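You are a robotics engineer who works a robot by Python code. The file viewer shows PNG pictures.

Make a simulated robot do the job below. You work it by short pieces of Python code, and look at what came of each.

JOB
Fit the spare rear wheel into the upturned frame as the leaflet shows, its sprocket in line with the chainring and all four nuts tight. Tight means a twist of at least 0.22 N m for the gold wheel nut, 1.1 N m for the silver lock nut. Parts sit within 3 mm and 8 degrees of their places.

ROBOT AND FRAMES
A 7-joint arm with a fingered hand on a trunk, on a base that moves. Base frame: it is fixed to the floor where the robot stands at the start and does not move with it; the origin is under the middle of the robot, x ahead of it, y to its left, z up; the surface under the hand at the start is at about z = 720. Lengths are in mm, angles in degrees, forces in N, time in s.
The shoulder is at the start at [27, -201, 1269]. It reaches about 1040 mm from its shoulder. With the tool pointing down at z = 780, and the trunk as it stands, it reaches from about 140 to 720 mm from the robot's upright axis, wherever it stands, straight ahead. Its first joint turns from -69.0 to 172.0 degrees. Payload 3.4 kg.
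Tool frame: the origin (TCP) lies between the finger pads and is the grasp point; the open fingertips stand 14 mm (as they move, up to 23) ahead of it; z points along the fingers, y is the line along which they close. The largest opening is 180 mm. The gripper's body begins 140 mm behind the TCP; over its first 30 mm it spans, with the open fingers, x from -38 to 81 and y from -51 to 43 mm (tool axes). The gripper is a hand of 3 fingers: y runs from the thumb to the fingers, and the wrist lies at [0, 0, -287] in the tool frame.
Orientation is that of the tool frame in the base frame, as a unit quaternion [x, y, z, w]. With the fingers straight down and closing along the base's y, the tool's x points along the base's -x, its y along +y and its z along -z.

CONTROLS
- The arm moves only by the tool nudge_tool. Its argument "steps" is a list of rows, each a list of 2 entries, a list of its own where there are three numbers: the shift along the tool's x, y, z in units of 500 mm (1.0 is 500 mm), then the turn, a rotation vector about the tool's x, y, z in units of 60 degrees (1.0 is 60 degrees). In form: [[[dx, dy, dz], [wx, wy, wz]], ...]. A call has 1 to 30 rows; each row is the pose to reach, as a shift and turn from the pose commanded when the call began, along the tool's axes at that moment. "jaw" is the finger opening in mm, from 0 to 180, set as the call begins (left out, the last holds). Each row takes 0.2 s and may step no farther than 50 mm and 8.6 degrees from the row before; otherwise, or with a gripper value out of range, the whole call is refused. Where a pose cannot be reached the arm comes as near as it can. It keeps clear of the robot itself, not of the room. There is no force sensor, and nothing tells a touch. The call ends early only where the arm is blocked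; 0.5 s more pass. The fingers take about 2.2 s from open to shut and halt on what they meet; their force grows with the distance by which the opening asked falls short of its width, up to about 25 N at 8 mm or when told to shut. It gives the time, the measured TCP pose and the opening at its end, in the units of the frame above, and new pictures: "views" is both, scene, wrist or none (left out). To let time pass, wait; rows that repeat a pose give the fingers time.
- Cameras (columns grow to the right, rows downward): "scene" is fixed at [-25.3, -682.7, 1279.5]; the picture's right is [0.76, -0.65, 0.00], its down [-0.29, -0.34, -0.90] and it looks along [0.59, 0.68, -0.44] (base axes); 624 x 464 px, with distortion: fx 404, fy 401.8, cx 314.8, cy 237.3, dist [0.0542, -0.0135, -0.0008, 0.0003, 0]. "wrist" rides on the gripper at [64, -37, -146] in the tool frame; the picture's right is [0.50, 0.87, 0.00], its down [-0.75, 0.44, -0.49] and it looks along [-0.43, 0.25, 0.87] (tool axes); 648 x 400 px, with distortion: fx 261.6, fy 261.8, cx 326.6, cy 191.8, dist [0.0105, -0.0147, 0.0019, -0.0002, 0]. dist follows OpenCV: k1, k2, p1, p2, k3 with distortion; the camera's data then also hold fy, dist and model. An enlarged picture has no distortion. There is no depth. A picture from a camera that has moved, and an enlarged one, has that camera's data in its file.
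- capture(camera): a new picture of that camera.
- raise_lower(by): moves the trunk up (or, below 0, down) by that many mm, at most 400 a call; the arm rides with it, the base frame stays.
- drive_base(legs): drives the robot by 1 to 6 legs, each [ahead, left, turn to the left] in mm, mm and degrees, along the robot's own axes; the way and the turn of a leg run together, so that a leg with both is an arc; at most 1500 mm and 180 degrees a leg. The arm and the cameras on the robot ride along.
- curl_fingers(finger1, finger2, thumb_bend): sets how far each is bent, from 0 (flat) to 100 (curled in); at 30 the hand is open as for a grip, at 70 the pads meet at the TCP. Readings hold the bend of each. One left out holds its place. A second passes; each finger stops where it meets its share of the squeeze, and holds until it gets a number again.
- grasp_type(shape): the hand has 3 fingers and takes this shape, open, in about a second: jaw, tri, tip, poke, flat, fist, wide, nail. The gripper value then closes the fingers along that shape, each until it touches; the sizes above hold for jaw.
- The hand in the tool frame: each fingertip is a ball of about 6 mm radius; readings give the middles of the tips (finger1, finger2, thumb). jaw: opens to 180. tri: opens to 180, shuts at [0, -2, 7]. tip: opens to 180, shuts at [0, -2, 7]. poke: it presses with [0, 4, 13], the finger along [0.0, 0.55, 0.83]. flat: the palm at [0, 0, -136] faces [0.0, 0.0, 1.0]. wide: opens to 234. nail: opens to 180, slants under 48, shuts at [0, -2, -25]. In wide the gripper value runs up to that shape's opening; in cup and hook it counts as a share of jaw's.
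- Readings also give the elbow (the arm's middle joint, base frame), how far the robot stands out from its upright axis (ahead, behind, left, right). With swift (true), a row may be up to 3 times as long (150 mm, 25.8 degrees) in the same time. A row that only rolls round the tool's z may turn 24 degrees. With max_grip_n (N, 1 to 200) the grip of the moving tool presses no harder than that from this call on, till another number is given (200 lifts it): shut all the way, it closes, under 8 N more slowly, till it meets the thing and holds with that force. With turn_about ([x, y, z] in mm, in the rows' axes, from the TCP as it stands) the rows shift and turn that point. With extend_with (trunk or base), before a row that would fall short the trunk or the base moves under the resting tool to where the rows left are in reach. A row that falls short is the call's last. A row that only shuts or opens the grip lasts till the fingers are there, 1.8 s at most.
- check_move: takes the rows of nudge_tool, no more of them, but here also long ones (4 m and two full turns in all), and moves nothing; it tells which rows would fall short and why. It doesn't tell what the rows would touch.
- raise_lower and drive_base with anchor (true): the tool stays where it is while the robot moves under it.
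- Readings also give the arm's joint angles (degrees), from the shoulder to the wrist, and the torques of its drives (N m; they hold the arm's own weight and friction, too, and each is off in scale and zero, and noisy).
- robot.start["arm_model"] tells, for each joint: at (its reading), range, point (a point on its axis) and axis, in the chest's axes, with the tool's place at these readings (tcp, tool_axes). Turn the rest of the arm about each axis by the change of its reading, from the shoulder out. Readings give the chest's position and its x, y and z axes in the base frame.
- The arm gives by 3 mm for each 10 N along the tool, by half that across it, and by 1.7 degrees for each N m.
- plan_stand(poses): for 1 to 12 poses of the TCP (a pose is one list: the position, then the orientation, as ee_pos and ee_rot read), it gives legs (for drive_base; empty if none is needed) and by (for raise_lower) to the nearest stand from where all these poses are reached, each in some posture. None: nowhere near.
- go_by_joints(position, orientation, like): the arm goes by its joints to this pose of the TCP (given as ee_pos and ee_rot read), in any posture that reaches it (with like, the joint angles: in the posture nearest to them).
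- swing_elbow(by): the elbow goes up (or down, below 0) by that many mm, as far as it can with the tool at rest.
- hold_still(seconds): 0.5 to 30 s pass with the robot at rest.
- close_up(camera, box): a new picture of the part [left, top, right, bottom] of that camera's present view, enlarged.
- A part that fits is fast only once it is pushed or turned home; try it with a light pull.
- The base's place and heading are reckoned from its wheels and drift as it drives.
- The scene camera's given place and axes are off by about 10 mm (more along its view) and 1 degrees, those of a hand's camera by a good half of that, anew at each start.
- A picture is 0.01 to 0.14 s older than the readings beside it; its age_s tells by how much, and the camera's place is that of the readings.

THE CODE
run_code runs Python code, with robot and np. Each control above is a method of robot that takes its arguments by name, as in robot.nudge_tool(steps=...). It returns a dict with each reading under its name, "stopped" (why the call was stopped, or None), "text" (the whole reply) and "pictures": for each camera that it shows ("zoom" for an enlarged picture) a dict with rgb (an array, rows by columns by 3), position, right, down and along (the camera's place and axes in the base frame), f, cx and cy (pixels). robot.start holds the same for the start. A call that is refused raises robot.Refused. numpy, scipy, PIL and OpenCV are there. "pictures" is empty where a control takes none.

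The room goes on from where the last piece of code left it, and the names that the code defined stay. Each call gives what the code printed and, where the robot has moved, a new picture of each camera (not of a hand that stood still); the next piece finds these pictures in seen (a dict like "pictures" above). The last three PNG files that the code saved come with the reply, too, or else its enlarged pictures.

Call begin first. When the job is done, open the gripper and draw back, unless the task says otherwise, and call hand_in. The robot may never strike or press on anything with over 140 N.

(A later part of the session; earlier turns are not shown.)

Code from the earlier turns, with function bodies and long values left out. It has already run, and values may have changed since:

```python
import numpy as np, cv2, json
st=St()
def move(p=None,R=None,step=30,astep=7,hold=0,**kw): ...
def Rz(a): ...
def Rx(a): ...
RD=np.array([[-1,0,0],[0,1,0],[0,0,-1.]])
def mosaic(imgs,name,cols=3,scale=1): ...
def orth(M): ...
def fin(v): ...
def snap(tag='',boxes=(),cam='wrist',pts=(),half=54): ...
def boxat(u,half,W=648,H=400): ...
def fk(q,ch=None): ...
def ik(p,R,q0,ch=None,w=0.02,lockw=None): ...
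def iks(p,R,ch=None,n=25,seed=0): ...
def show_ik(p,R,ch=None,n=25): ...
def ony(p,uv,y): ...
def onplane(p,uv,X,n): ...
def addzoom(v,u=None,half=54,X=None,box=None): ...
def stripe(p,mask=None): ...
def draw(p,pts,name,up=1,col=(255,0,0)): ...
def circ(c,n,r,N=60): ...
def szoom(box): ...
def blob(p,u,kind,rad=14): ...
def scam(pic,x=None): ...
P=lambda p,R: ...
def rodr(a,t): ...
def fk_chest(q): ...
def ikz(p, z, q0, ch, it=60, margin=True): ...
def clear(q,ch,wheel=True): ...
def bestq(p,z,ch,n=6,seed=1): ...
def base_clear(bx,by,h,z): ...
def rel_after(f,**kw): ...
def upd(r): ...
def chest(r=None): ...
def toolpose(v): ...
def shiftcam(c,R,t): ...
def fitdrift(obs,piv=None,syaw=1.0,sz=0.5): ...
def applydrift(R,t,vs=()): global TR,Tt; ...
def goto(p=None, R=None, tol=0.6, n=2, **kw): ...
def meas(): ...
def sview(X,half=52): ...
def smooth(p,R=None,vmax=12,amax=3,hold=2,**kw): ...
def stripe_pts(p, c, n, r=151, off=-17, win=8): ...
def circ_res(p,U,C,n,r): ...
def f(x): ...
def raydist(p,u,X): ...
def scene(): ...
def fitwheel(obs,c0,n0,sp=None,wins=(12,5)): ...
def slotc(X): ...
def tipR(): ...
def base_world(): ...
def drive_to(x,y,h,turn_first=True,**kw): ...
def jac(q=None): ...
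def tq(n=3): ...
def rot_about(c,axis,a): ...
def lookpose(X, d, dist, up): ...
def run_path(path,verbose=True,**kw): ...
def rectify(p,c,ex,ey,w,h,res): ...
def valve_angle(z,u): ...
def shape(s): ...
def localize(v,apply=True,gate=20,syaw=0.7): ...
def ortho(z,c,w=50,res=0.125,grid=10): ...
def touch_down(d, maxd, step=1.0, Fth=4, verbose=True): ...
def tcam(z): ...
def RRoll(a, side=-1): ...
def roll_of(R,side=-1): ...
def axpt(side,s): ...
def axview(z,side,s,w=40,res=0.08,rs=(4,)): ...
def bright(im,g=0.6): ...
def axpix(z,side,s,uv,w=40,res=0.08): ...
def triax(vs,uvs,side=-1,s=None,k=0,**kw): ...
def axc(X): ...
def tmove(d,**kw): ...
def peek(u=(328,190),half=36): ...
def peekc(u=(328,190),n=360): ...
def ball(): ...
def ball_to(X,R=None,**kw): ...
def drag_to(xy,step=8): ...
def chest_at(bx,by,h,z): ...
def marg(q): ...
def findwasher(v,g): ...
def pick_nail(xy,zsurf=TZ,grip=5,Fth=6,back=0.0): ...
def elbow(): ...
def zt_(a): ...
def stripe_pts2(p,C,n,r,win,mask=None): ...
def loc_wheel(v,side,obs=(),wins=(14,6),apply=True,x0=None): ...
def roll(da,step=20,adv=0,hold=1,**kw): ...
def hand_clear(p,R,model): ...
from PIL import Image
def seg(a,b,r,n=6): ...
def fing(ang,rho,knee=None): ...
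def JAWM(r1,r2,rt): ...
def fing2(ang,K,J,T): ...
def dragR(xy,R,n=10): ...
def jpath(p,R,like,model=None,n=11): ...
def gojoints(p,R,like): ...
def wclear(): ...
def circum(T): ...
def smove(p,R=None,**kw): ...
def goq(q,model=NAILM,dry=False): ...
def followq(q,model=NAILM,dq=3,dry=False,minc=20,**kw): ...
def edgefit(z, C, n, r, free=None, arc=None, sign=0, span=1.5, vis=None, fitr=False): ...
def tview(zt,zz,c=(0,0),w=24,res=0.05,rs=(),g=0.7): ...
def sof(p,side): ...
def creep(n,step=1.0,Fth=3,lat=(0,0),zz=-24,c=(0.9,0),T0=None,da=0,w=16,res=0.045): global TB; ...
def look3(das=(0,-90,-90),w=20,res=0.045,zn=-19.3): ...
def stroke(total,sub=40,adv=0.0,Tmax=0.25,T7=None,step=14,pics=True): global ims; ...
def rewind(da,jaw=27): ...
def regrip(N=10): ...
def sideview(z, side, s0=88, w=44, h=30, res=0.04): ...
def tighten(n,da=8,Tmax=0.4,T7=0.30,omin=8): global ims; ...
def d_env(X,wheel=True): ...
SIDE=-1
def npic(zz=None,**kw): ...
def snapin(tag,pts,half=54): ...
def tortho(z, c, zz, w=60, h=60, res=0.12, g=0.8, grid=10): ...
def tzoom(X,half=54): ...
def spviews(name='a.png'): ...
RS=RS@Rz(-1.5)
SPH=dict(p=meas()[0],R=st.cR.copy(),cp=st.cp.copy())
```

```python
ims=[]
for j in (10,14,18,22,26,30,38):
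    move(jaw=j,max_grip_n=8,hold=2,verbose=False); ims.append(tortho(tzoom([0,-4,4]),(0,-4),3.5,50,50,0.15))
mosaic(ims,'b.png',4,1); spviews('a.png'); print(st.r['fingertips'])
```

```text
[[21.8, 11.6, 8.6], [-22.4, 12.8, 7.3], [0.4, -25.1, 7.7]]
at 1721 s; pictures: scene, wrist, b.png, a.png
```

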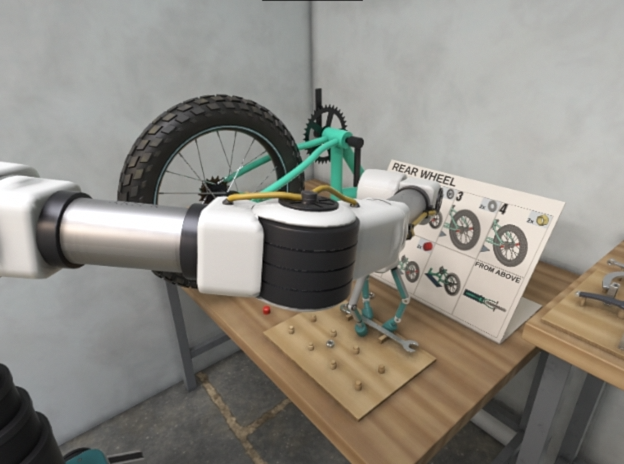

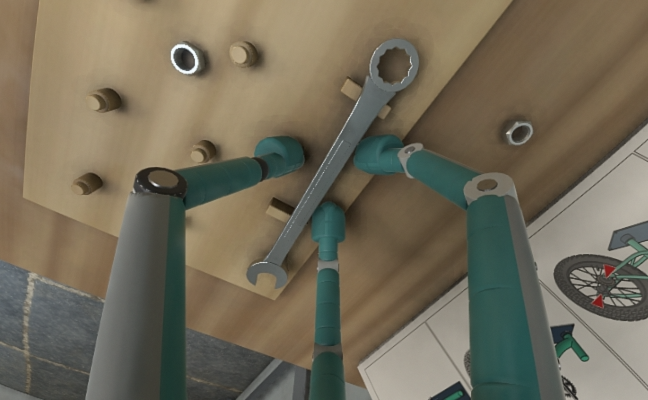

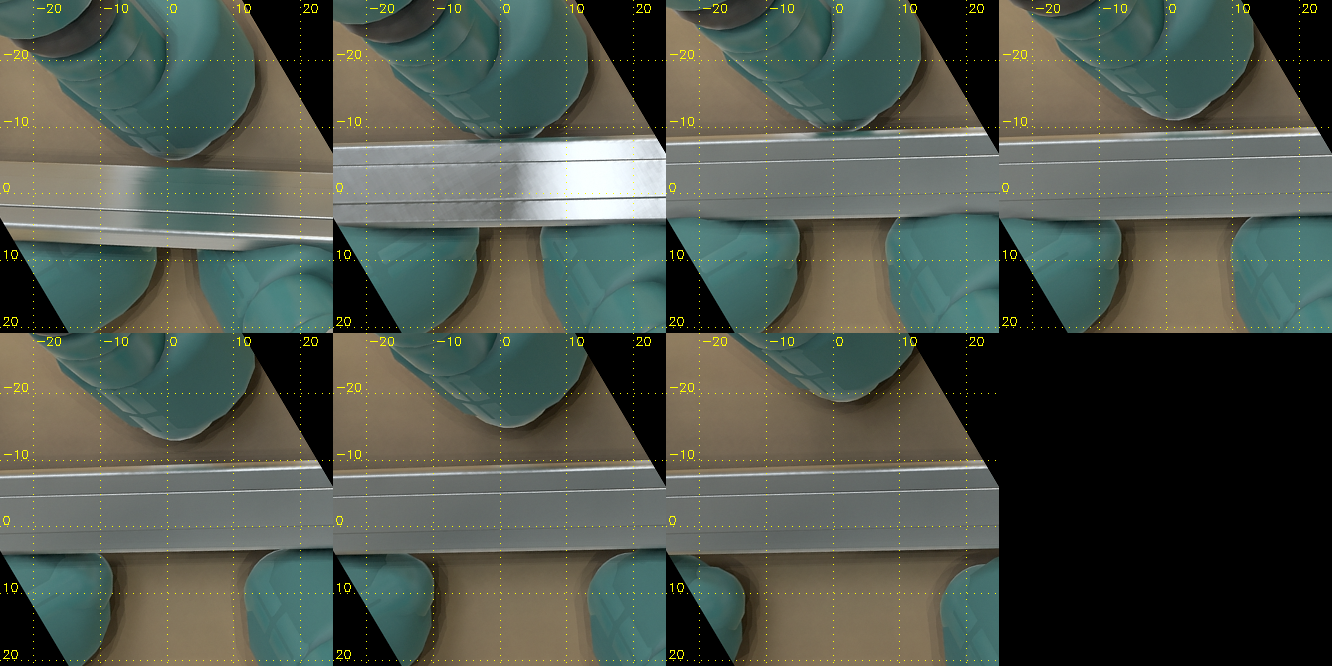

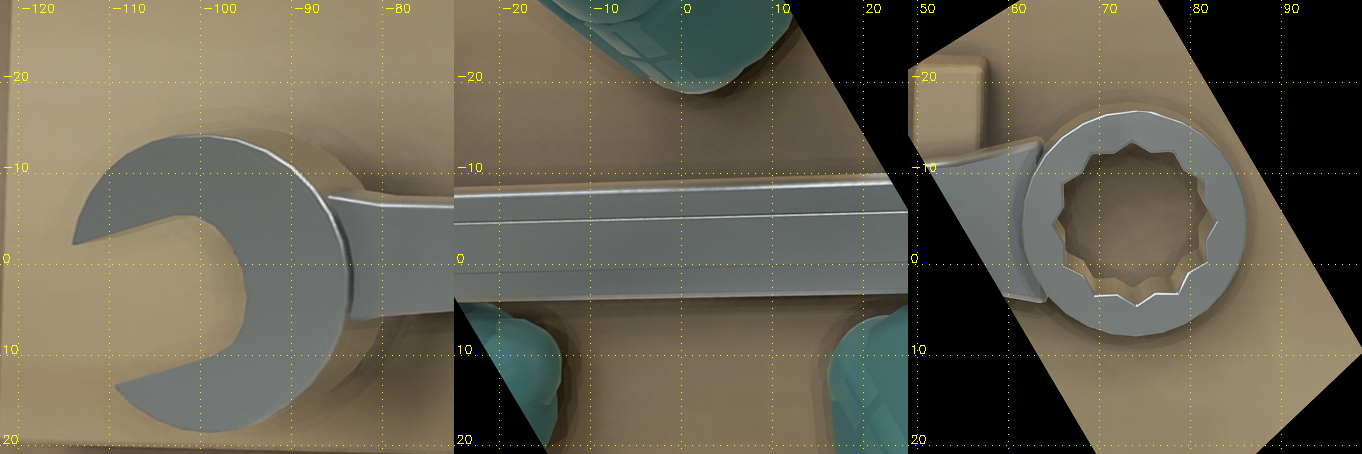

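```python
move(st.cp+[0,0,30],step=10,hold=1,verbose=False)
move(jaw=38,max_grip_n=8,hold=1,verbose=False); print(st.r['fingertips'])
for b in (62,64,66,68,70):
    r=upd(robot.curl_fingers(thumb_bend=b)); upd(robot.hold_still(seconds=1)); print(b,st.r.get('bend'),st.r['fingertips'])
r=upd(robot.curl_fingers(finger1=62,finger2=62,thumb_bend=60)); upd(robot.hold_still(seconds=1)); print(st.r.get('bend'),st.r['fingertips'])
```

```text
[[21.8, 11.6, 8.6], [-22.4, 12.8, 7.3], [0.4, -25.1, 7.7]]
62 [62.0, 62.0, 62.0] [[21.8, 11.6, 8.6], [-22.4, 12.8, 7.3], [0.1, -23.9, 7.8]]
64 [62.0, 62.0, 65.0] [[21.8, 11.6, 8.6], [-22.4, 12.8, 7.3], [0.8, -19.7, 7.3]]
66 [62.0, 62.0, 66.0] [[21.8, 11.6, 8.6], [-22.4, 12.8, 7.3], [0.3, -16.3, 7.8]]
68 [62.0, 62.0, 69.0] [[21.8, 11.6, 8.6], [-22.4, 12.8, 7.3], [0.1, -10.8, 7.9]]
70 [62.0, 62.0, 70.0] [[21.8, 11.6, 8.6], [-22.4, 12.8, 7.3], [0.7, -7.0, 7.8]]
[62.0, 62.0, 60.0] [[21.8, 11.6, 8.6], [-20.8, 11.4, 7.1], [0.2, -28.7, 7.1]]
at 1735 s; pictures: scene, wrist
```

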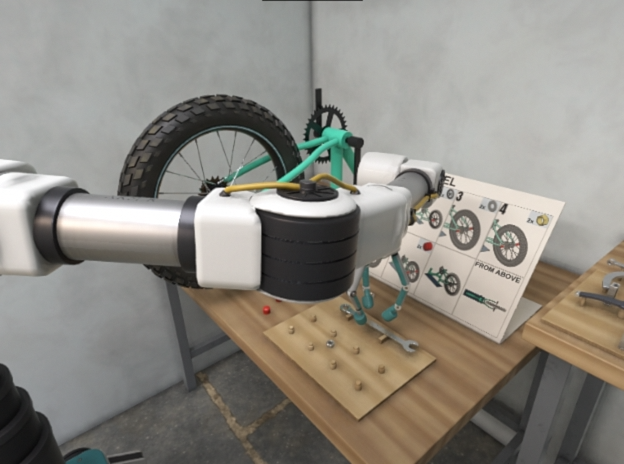

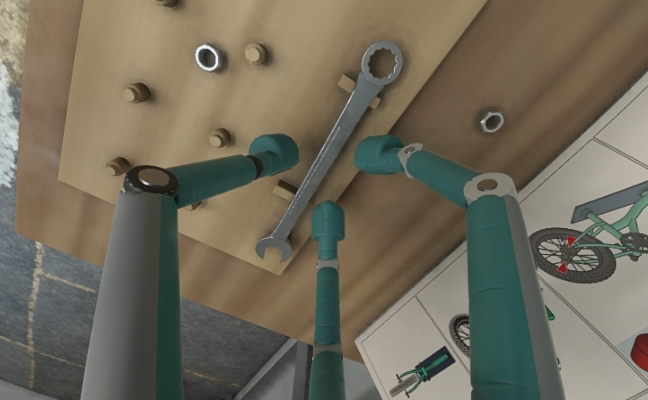

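```python
RS=RS@Rz(-1.4)
goto([497.0,-242,760],RS,step=8,n=1); goto([497.0,-242,748.6],RS,step=3,tol=0.5); spviews('b.png')
move(st.cp+[-1.8,0,0],hold=2); spviews('a.png'); print(meas()[0])
```

```text
t=1736 p [ 496.5 -241.5  761.8] err [-0.4  0.3 -0.6] werr [-0.0, 0.0, -0.11] open 31.6 q [  91.4   48.7  -93.1   71.8  -91.8   81.4 -159.1]
t=1739 p [ 495.8 -242.4  749. ] err [-0.1 -0.9 -1.9] werr [-0.0, 0.0, -0.11] open 31.6 q [  90.4   48.7  -93.2   71.8  -92.2   80.4 -159. ]
t=1740 p [ 493.2 -241.7  750.1] err [-0.9 -0.2 -0.8] werr [-0.0, 0.0, -0.11] open 31.6 q [  90.4   48.9  -93.2   72.3  -92.2   80.4 -158.8]
[ 493.3 -242.   749.8]
at 1740 s; pictures: scene, wrist, b.png, a.png
```

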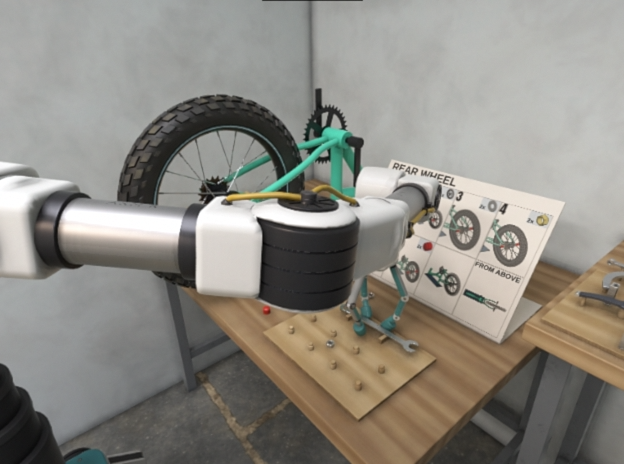

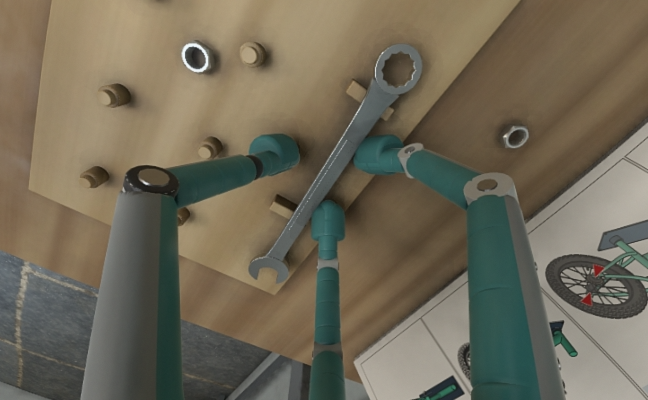

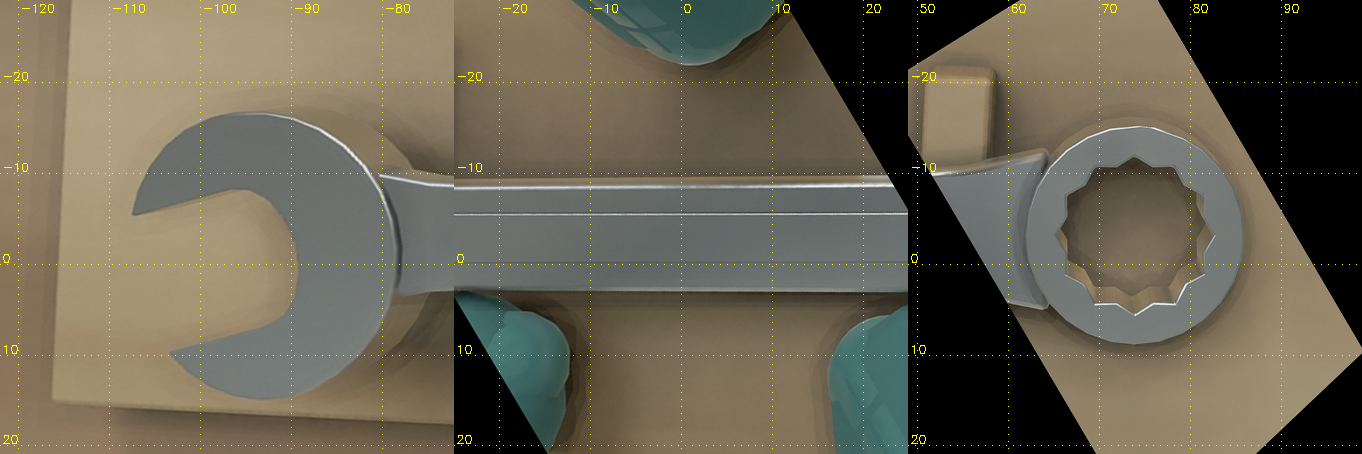

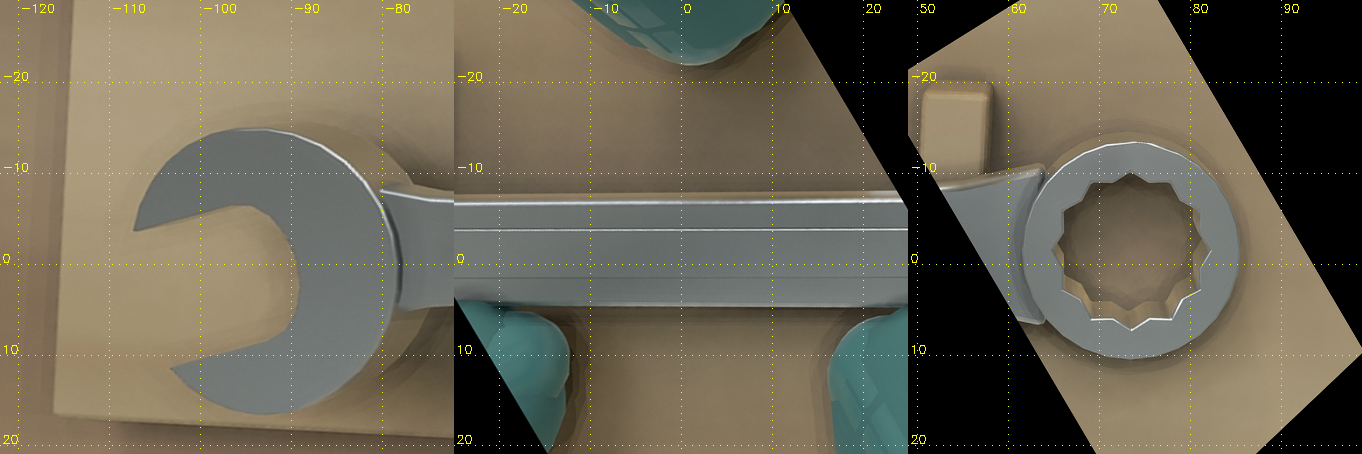

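```python
move(st.cp+[-0.5,0,-1.0],hold=2); SPH=dict(p=meas()[0],R=st.cR.copy(),cp=st.cp.copy()); print(SPH['p'])
ims=[]
for b in (65,67,68,69,70,72):
    upd(robot.curl_fingers(thumb_bend=b)); upd(robot.hold_still(seconds=0.5)); print(b,st.r.get('bend'),st.r['fingertips'],st.p)
    ims.append(tortho(tzoom([0,-2,4]),(0,-2),3.5,56,44,0.12))
mosaic(ims,'b.png',3,1); spviews('a.png')
```

```text
t=1740 p [ 494.2 -241.4  749.5] err [ 0.6  0.1 -0.4] werr [-0.0, 0.0, -0.11] open 31.6 q [  90.3   49.   -93.2   72.4  -92.2   80.3 -158.7]
[ 494.2 -241.2  749.3]
65 [62.0, 62.0, 65.0] [[21.8, 11.6, 8.6], [-20.8, 11.4, 7.1], [0.2, -18.3, 6.5]] [ 494.2 -241.4  749.4]
67 [62.0, 62.0, 67.0] [[21.8, 11.6, 8.6], [-20.8, 11.4, 7.1], [0.2, -12.8, 7.0]] [ 494.2 -241.4  749.4]
68 [63.0, 62.0, 67.0] [[20.1, 10.2, 7.9], [-21.2, 12.0, 6.9], [0.1, -12.5, 6.2]] [ 494.3 -241.4  749.2]
69 [61.0, 62.0, 69.0] [[21.0, 14.8, 7.1], [-19.2, 14.9, 8.0], [0.2, -8.1, 6.7]] [ 494.1 -241.5  749.4]
70 [62.0, 61.0, 70.0] [[19.9, 12.8, 7.8], [-23.0, 13.6, 7.2], [-0.2, -7.5, 8.0]] [ 494.3 -241.2  749.6]
72 [61.0, 62.0, 69.0] [[22.3, 14.3, 7.3], [-20.6, 13.3, 8.3], [-0.2, -7.5, 7.5]] [ 494.3 -241.5  749.5]
at 1750 s; pictures: scene, wrist, b.png, a.png
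```

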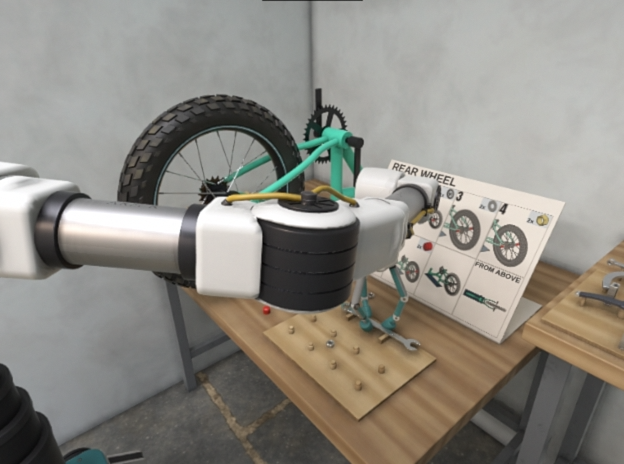

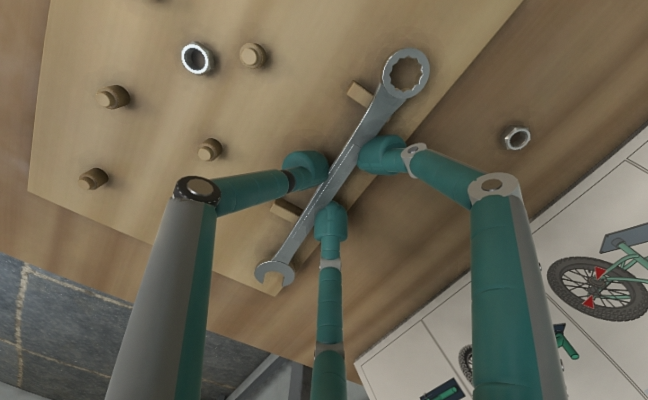

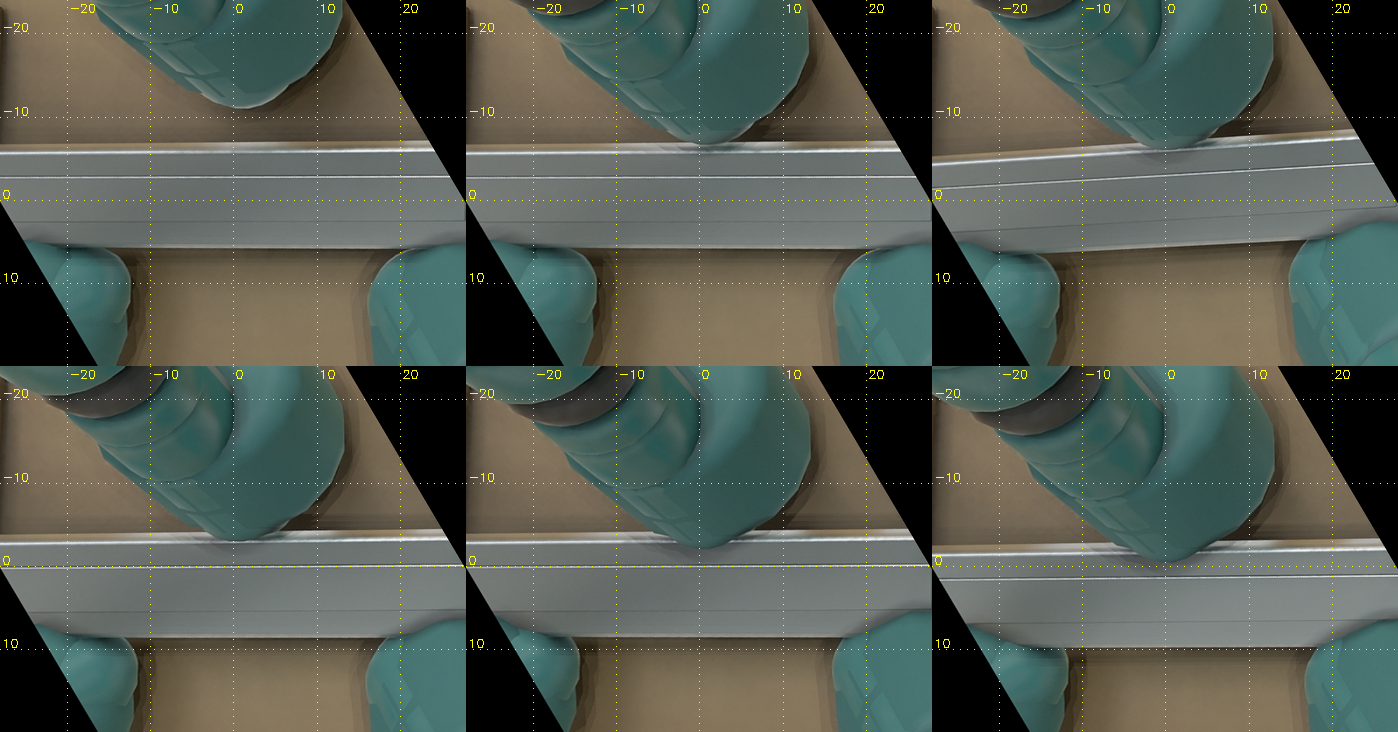

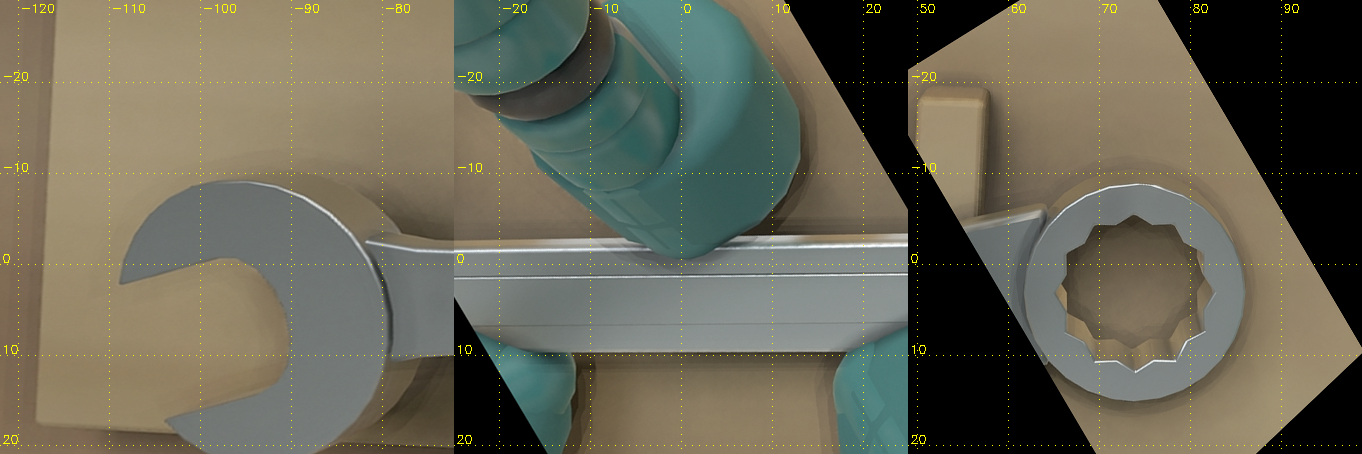

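```python
move(st.cp+[0,0,25],step=6,hold=3); print(st.r['fingertips'],st.r.get('bend')); spviews('b.png')
upd(robot.hold_still(seconds=6)); print(st.r['fingertips']); spviews('a.png')
```

```text
t=1751 p [ 493.8 -242.3  775.3] err [ 0.2 -0.8  0.4] werr [-0.0, 0.0, -0.11] open 15.6 q [  92.3   49.5  -92.4   73.2  -91.7   82.8 -158.5]
[[22.3, 14.3, 7.3], [-20.6, 13.3, 8.3], [-0.2, -7.5, 7.5]] [61.0, 62.0, 69.0]
[[22.3, 14.3, 7.3], [-20.6, 13.3, 8.3], [-0.2, -7.5, 7.5]]
at 1757 s; pictures: scene, wrist, b.png, a.png
```

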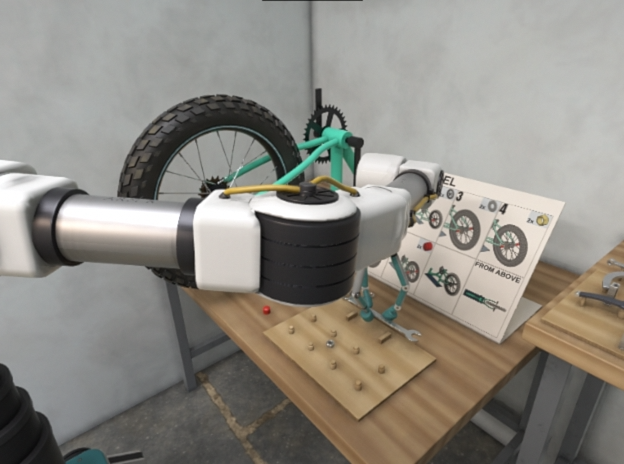

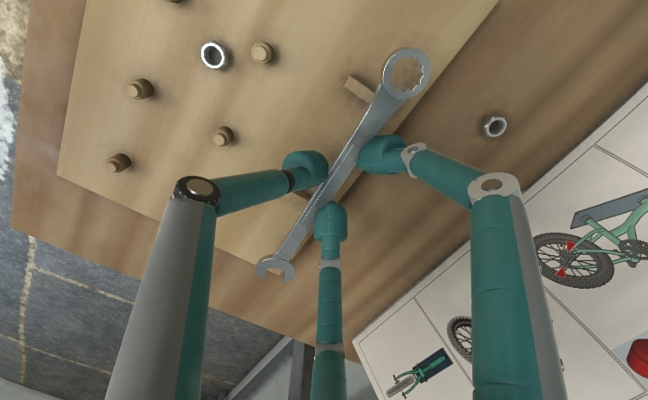

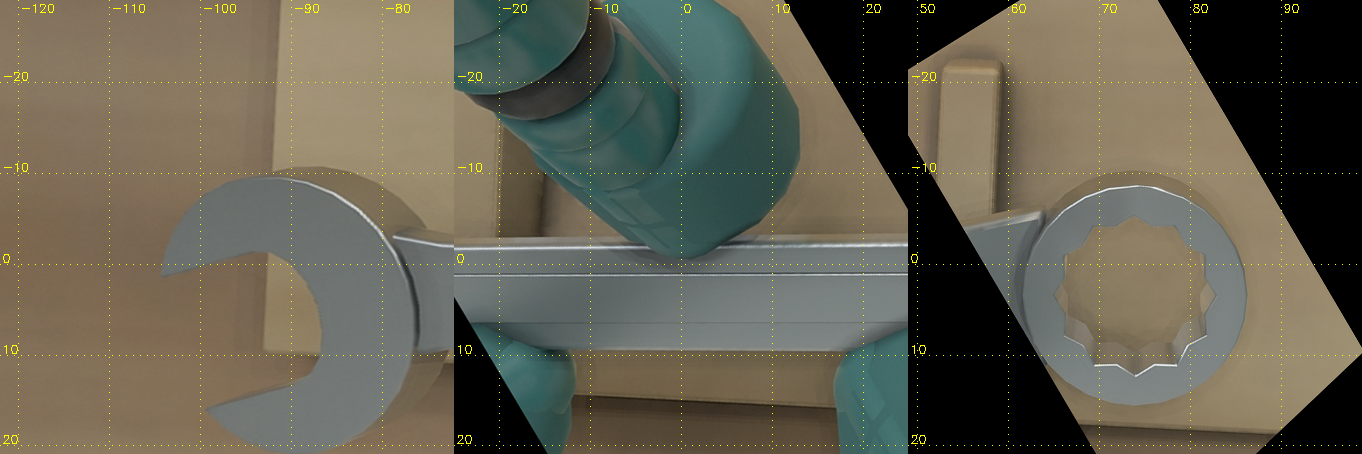

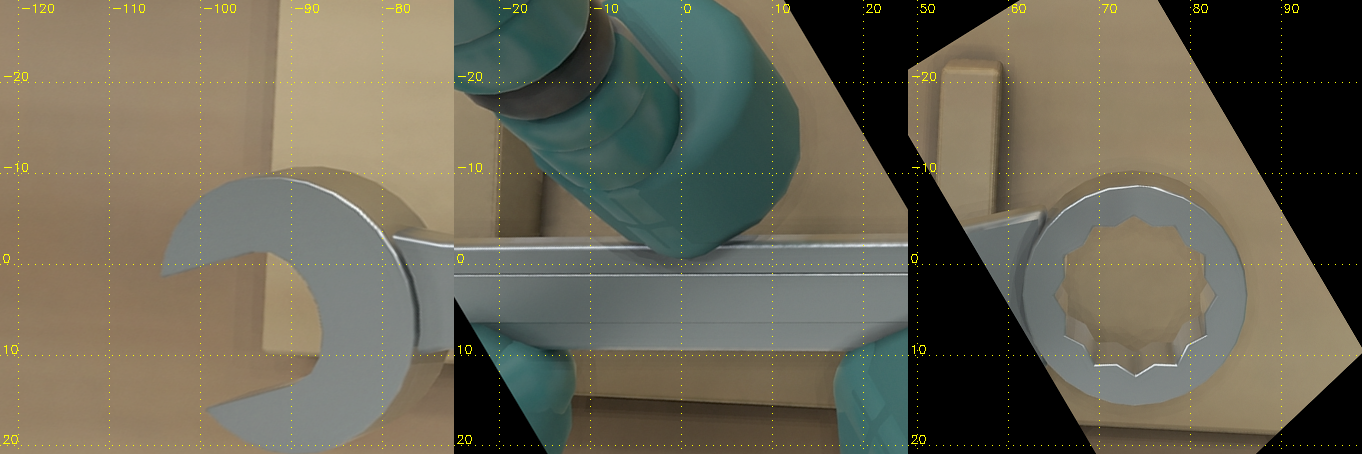

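```python
RING=np.array([73.8,2.4,0.])
def ringpose(a,s,side=None,rc=None):
    side=SIDE if side is None else side; R=RRoll(a,side); rc=RING if rc is None else rc
    return axpt(side,s)-R@np.array([rc[0],rc[1],0]),R
smove([470,-240,840],Rz(235)@RD,step=15,astep=5)
smove([400,-220,880],Rx(20)@Rz(203.5)@RD,step=18,astep=5)
smove([320,-150,925],Rx(60)@Rz(203.5)@RD,step=18,astep=5)
p,R=ringpose(-203.5,150); smove(p,R,step=15,astep=4,hold=2)
spviews('a.png')
```

```text
t=1759 p [ 468.5 -241.9  838.5] err [-1.5 -1.9 -1.5] werr [0.2, 0.11, 0.2] open 15.6 q [  98.3   53.2  -92.    80.2  -89.4   88.8 -118.9]
  clear 134 (4, 'leaf') elbow [ 161. -424. 1138.]
t=1762 p [ 399.6 -220.3  881. ] err [-0.4 -0.3  1. ] werr [-0.26, 0.18, -0.22] open 15.5 q [ 94.   67.7 -85.8  91.4 -73.4  83.3 -91.2]
  clear 97 (2, 'scam') elbow [  79. -480. 1125.]
t=1764 p [ 318.6 -150.   925.8] err [-1.4 -0.   0.8] werr [-0.2, -0.16, -0.38] open 15.5 q [  74.2   83.3  -82.4  103.1  -33.5   65.4 -116.8]
  clear 38 (2, 'scam') elbow [ -21. -510. 1111.]
t=1766 p [285.2 -77.5 939.7] err [ 0.6 -0.2 -2.5] werr [0.08, 0.09, -0.24] open 15.2 q [  58.7   81.1  -88.5  111.6    0.    58.7 -150.5]
  clear 42 (2, 'scam') elbow [ -23. -509. 1085.]
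at 1766 s; pictures: scene, wrist, a.png
```

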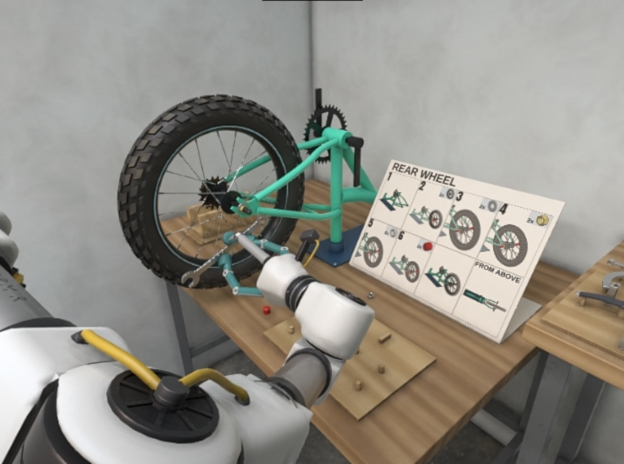

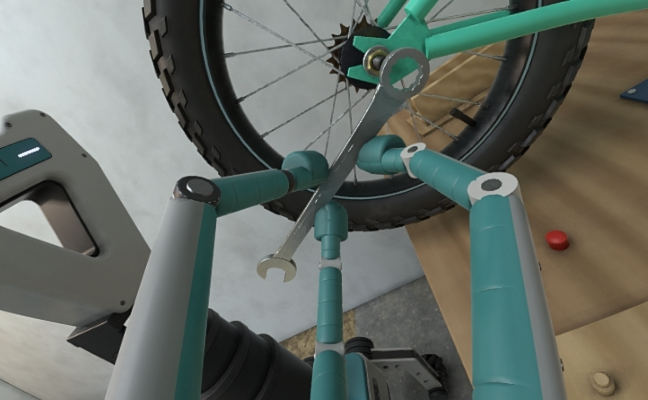

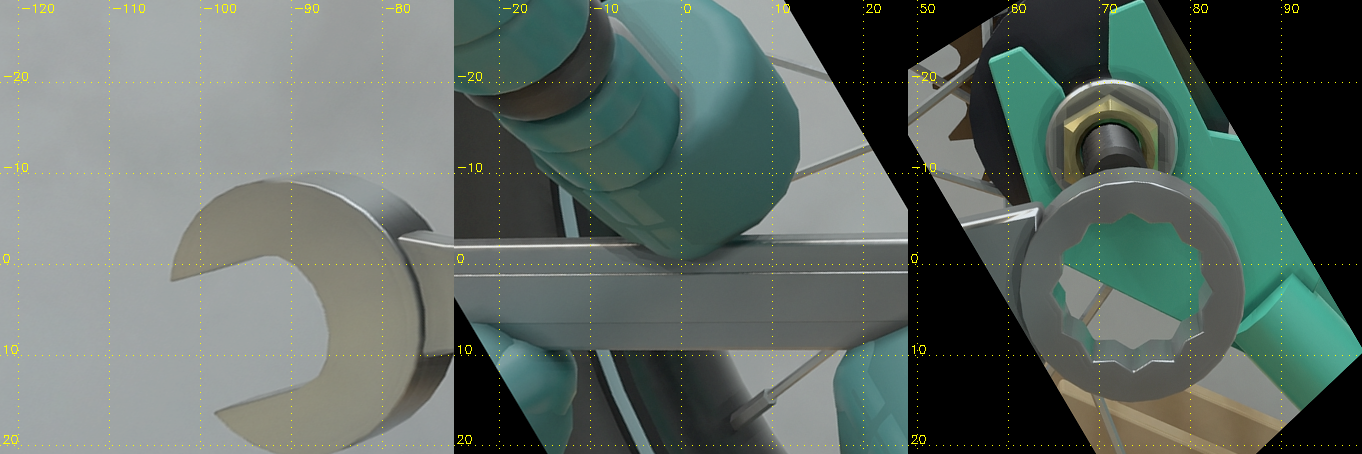

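```python
def arc(a1,s,step=5,hold=1,off=None,**kw):
    # turn about the ring centre, keeping the present command offset
    a0=st.a; n=max(1,int(np.ceil(abs(a1-a0)/step))); path=[]
    for i in range(1,n+1):
        p,R=ringpose(a0+(a1-a0)*i/n,st.s+(s-st.s)*i/n); path.append((p+st.off,R))
    run_path(path+[path[-1]]*hold,verbose=False,**kw); st.a=a1; st.s=s
def wfeat():
    pp,RR,pts,axs=fk(st.q,chest()); W=pts[5]
    return dict(q=st.q.copy(),R=st.R.copy(),axs=axs.copy(),T=tq(2),p=st.p.copy(),a=st.a,cp=st.cp.copy())
st.a=-203.5; st.s=150; st.off=np.zeros(3); FREE=[]
arc(-203.5,128); FREE.append(wfeat())
for a in np.arange(-188.5,-70,15):
    arc(a,128); FREE.append(wfeat()); print(a,st.q,FREE[-1]['T'][4:].round(2),(st.p-st.cp).round(1),round(clear(st.q,chest())[0]),st.fail)
for a in np.arange(-113.5,-204,-30):
    arc(a,128); FREE.append(wfeat()); print(a,st.q,FREE[-1]['T'][4:].round(2),(st.p-st.cp).round(1),round(clear(st.q,chest())[0]),st.fail)
spviews('a.png')
```

```text
-188.5 [  60.1   81.3  -87.8  115.8   -0.2   54.8 -133.9] [0.3 0.4 0.3] [ 1.2 -1.4 -0.9] 42 False
-173.5 [  62.1   82.5  -87.4  117.2   -0.4   54.5 -116.2] [0.3 0.4 0.3] [ 0.7 -0.7  0. ] 40 False
-158.5 [ 64.3  82.6 -86.7 117.5  -0.5  54.4 -98.2] [0.4 0.4 0.3] [ 0.5 -0.9 -0.5] 40 False
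-143.5 [ 66.6  82.2 -86.1 116.9  -0.9  54.6 -80. ] [0.4 0.3 0.3] [-0.  -1.5 -0.7] 40 False
-128.5 [ 77.1  81.4 -94.2 116.1   0.9  54.8 -64.1] [0.4 0.2 0.3] [-1.3 -0.1 -0.7] 40 False
-113.5 [ 79.2  79.4 -94.2 113.4   0.8  55.5 -46.4] [0.4 0.2 0.3] [-0.1 -0.5 -1.8] 44 False
-98.5 [ 81.2  77.2 -94.6 110.3   0.8  56.4 -29.9] [0.5 0.2 0.3] [-0.2 -0.9 -2.4] 49 False
-83.5 [ 82.5  74.7 -95.6 107.    1.7  57.2 -14.9] [0.5 0.2 0.3] [-0.6 -0.4 -1.9] 57 False
-113.5 [ 78.8  79.4 -94.1 113.4   1.   55.3 -47. ] [0.4 0.3 0.3] [-0.5 -1.2 -1.5] 45 False
-143.5 [ 71.6  82.4 -91.2 117.3   0.2  54.6 -80.9] [0.4 0.3 0.3] [-1.8 -0.4 -1.2] 40 False
-173.5 [  64.3   82.6  -89.4  117.7    0.1   54.4 -116.2] [0.2 0.4 0.3] [-0.9  0.3 -1.7] 40 False
-203.5 [  62.    80.1  -91.   114.3    0.1   55.1 -150.2] [0.2 0.4 0.3] [ 0.6 -0.3 -0.7] 44 False
at 1790 s; pictures: scene, wrist, a.png
```

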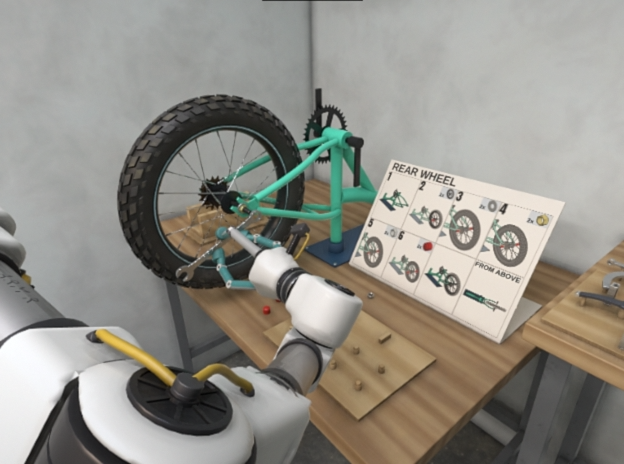

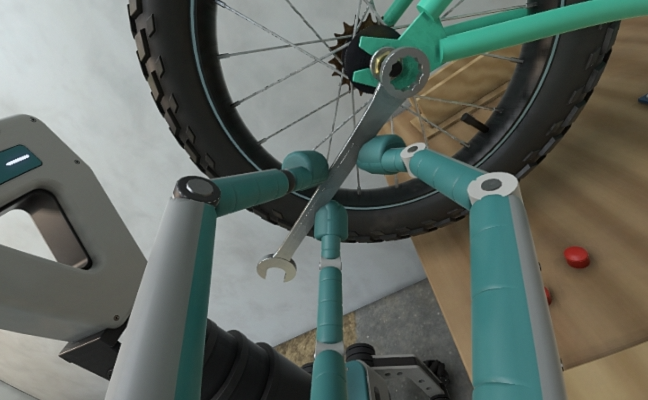

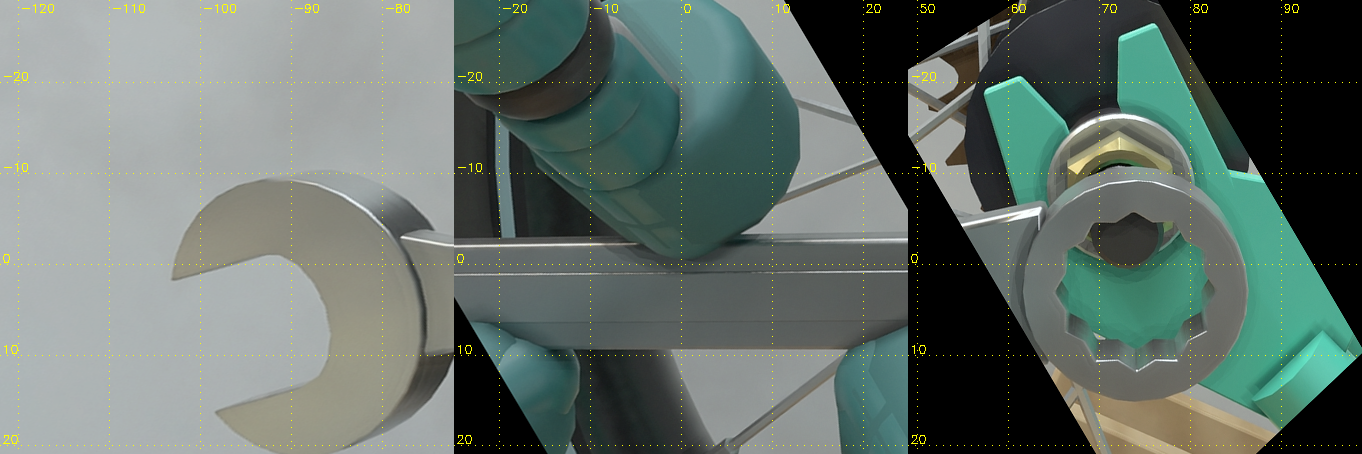

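```python
def rview(zz,w=34,res=0.07,txt=''):
    im=tortho(tzoom([74,2,3],40),(74,2),zz,w,w,res,0.7,5); cv2.putText(im,txt,(40,im.shape[0]-8),0,0.6,(255,255,0),2); return im
def rlook(sn=83.5,name='a.png'):
    s=sof(meas()[0],SIDE); print('s',round(s,1),(st.p-st.cp).round(1))
    mosaic([rview(-2,txt='ring back'),rview(7,txt='ring front'),rview(s-sn-2+0.8,txt='nut corners')],name,3,1)
arc(-203.5,108,hold=1); rlook(name='b.png')
arc(-203.5,96,hold=2); rlook()
```

```text
s 108.6 [-0.8 -1.7 -0.6]
s 97.0 [ 0.1 -1.8 -1.9]
at 1791 s; pictures: scene, wrist, b.png, a.png
```

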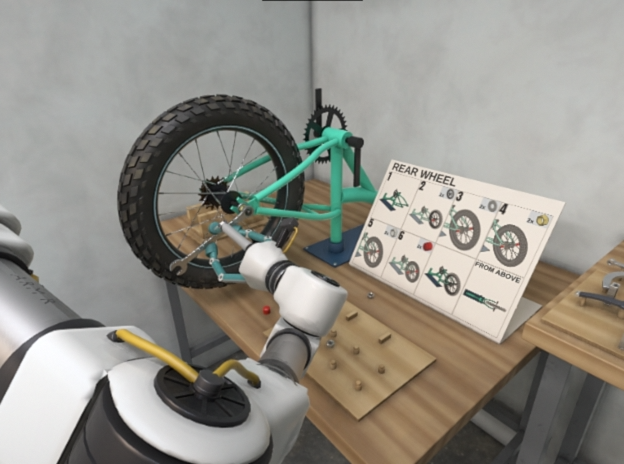

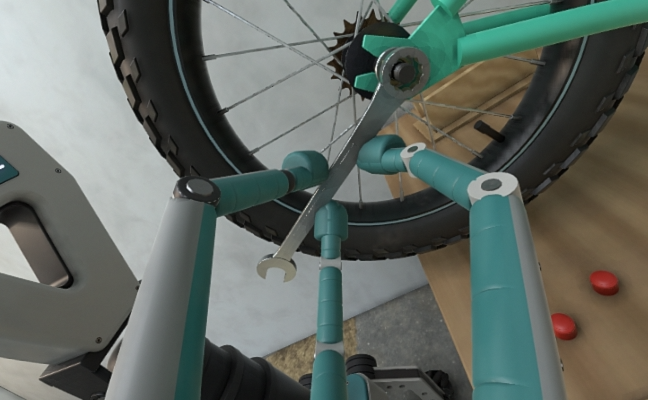

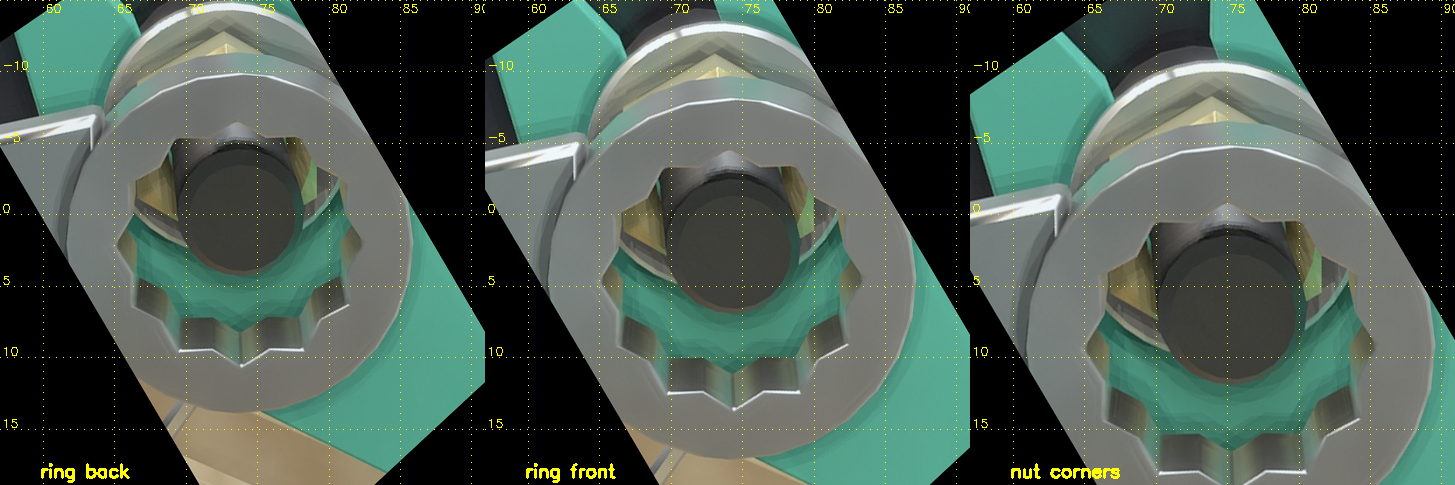

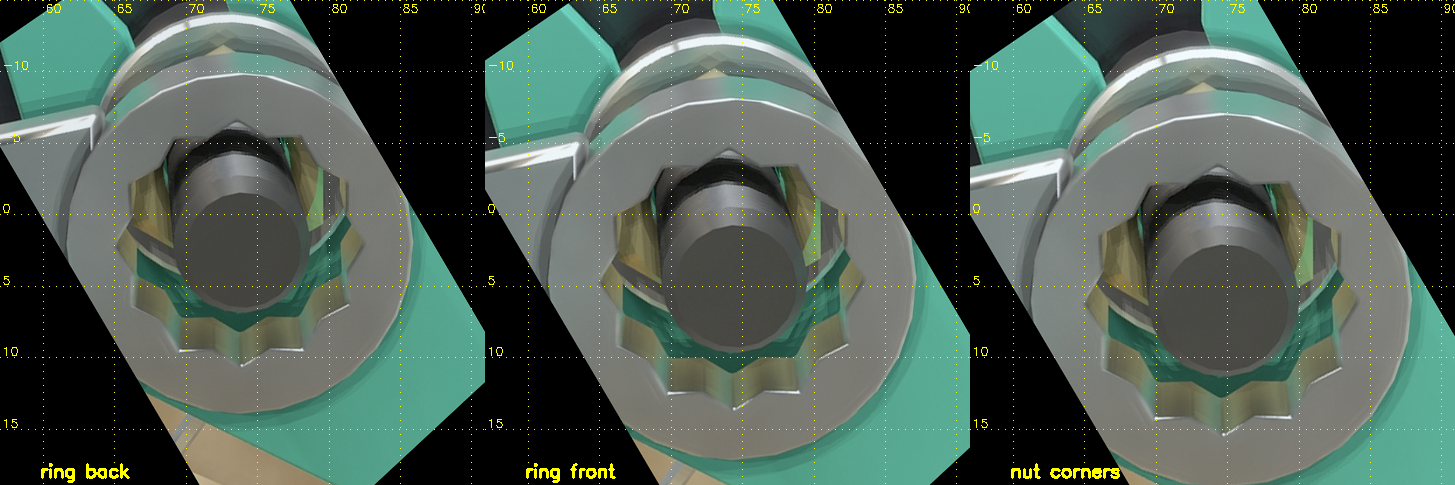

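```python
RING=np.array([73.9,2.3,0.])
st.off=st.cR@np.array([-0.5,-1.6,0])
def oview(): return tortho(tzoom([-94,4,3],40),(-94,5),2.5,34,34,0.1,0.8,5)
def rstep(ss,a=None):
    A=[];B=[]
    for s in ss:
        arc(st.a if a is None else a,s,hold=1); sm=sof(st.p,SIDE); T=np.array(st.r['joint torques'])
        A.append(rview(3,34,0.1,'%.1f/%.1f a%.0f'%(sm,s,st.a))); B.append(oview()); print(round(sm,1),T[4:].round(2),st.r['fingertips'])
    mosaic(A+B,'a.png',len(A),1)
rstep([94,92,90.7,89.4])
```

```text
94.9 [0.1 0.4 0.4] [[22.0, 13.0, 7.3], [-19.5, 14.2, 8.4], [-0.2, -7.5, 7.5]]
94.1 [0.1 0.3 0.4] [[22.0, 13.0, 7.3], [-19.5, 14.2, 8.4], [-0.2, -7.5, 7.5]]
91.3 [0.1 0.4 0.3] [[22.0, 13.0, 7.3], [-19.5, 14.2, 8.4], [-0.2, -7.5, 7.5]]
90.3 [0.2 0.4 0.3] [[22.0, 13.0, 7.3], [-19.5, 14.2, 8.4], [-0.2, -7.5, 7.5]]
at 1794 s; pictures: scene, wrist, a.png
```

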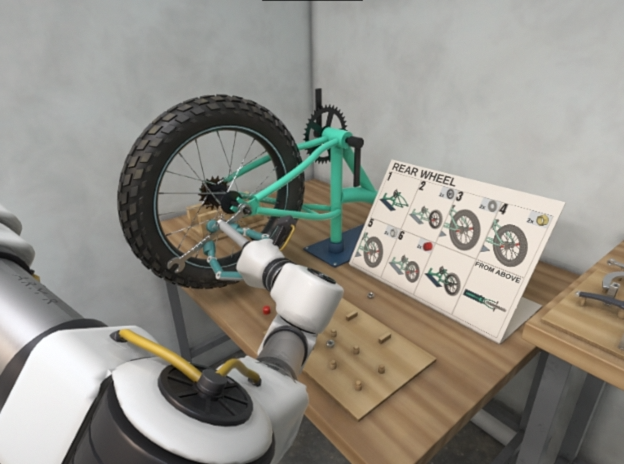

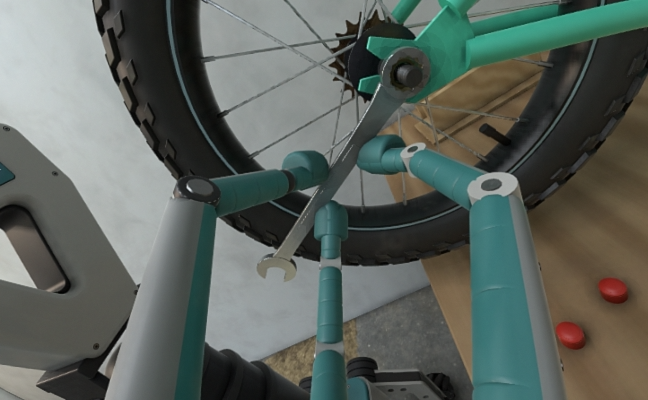

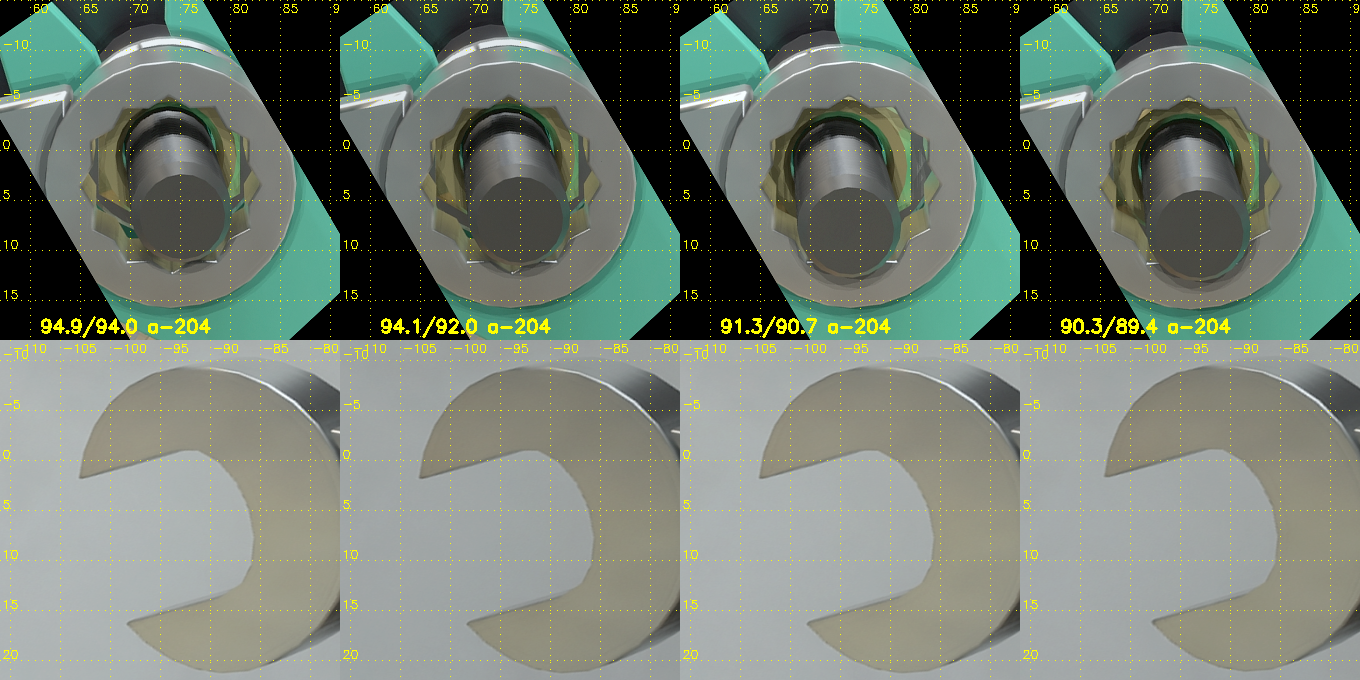

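```python
st.off=st.off+st.cR@np.array([-0.6,0,0])
rstep([89.4,88.2,87.0])
Image.fromarray(tortho(tzoom([74,2,3],34),(74,2),6,28,28,0.035,0.6,5)).save('b.png')
```

```text
90.2 [0.1 0.3 0.3] [[22.0, 13.0, 7.3], [-19.5, 14.2, 8.4], [-0.2, -7.5, 7.5]]
89.5 [0.1 0.4 0.3] [[22.0, 13.0, 7.3], [-19.5, 14.2, 8.4], [-0.2, -7.5, 7.5]]
88.7 [0.1 0.4 0.2] [[22.0, 13.0, 7.3], [-19.5, 14.2, 8.4], [-0.2, -7.5, 7.5]]
at 1795 s; pictures: scene, wrist, a.png, b.png
```

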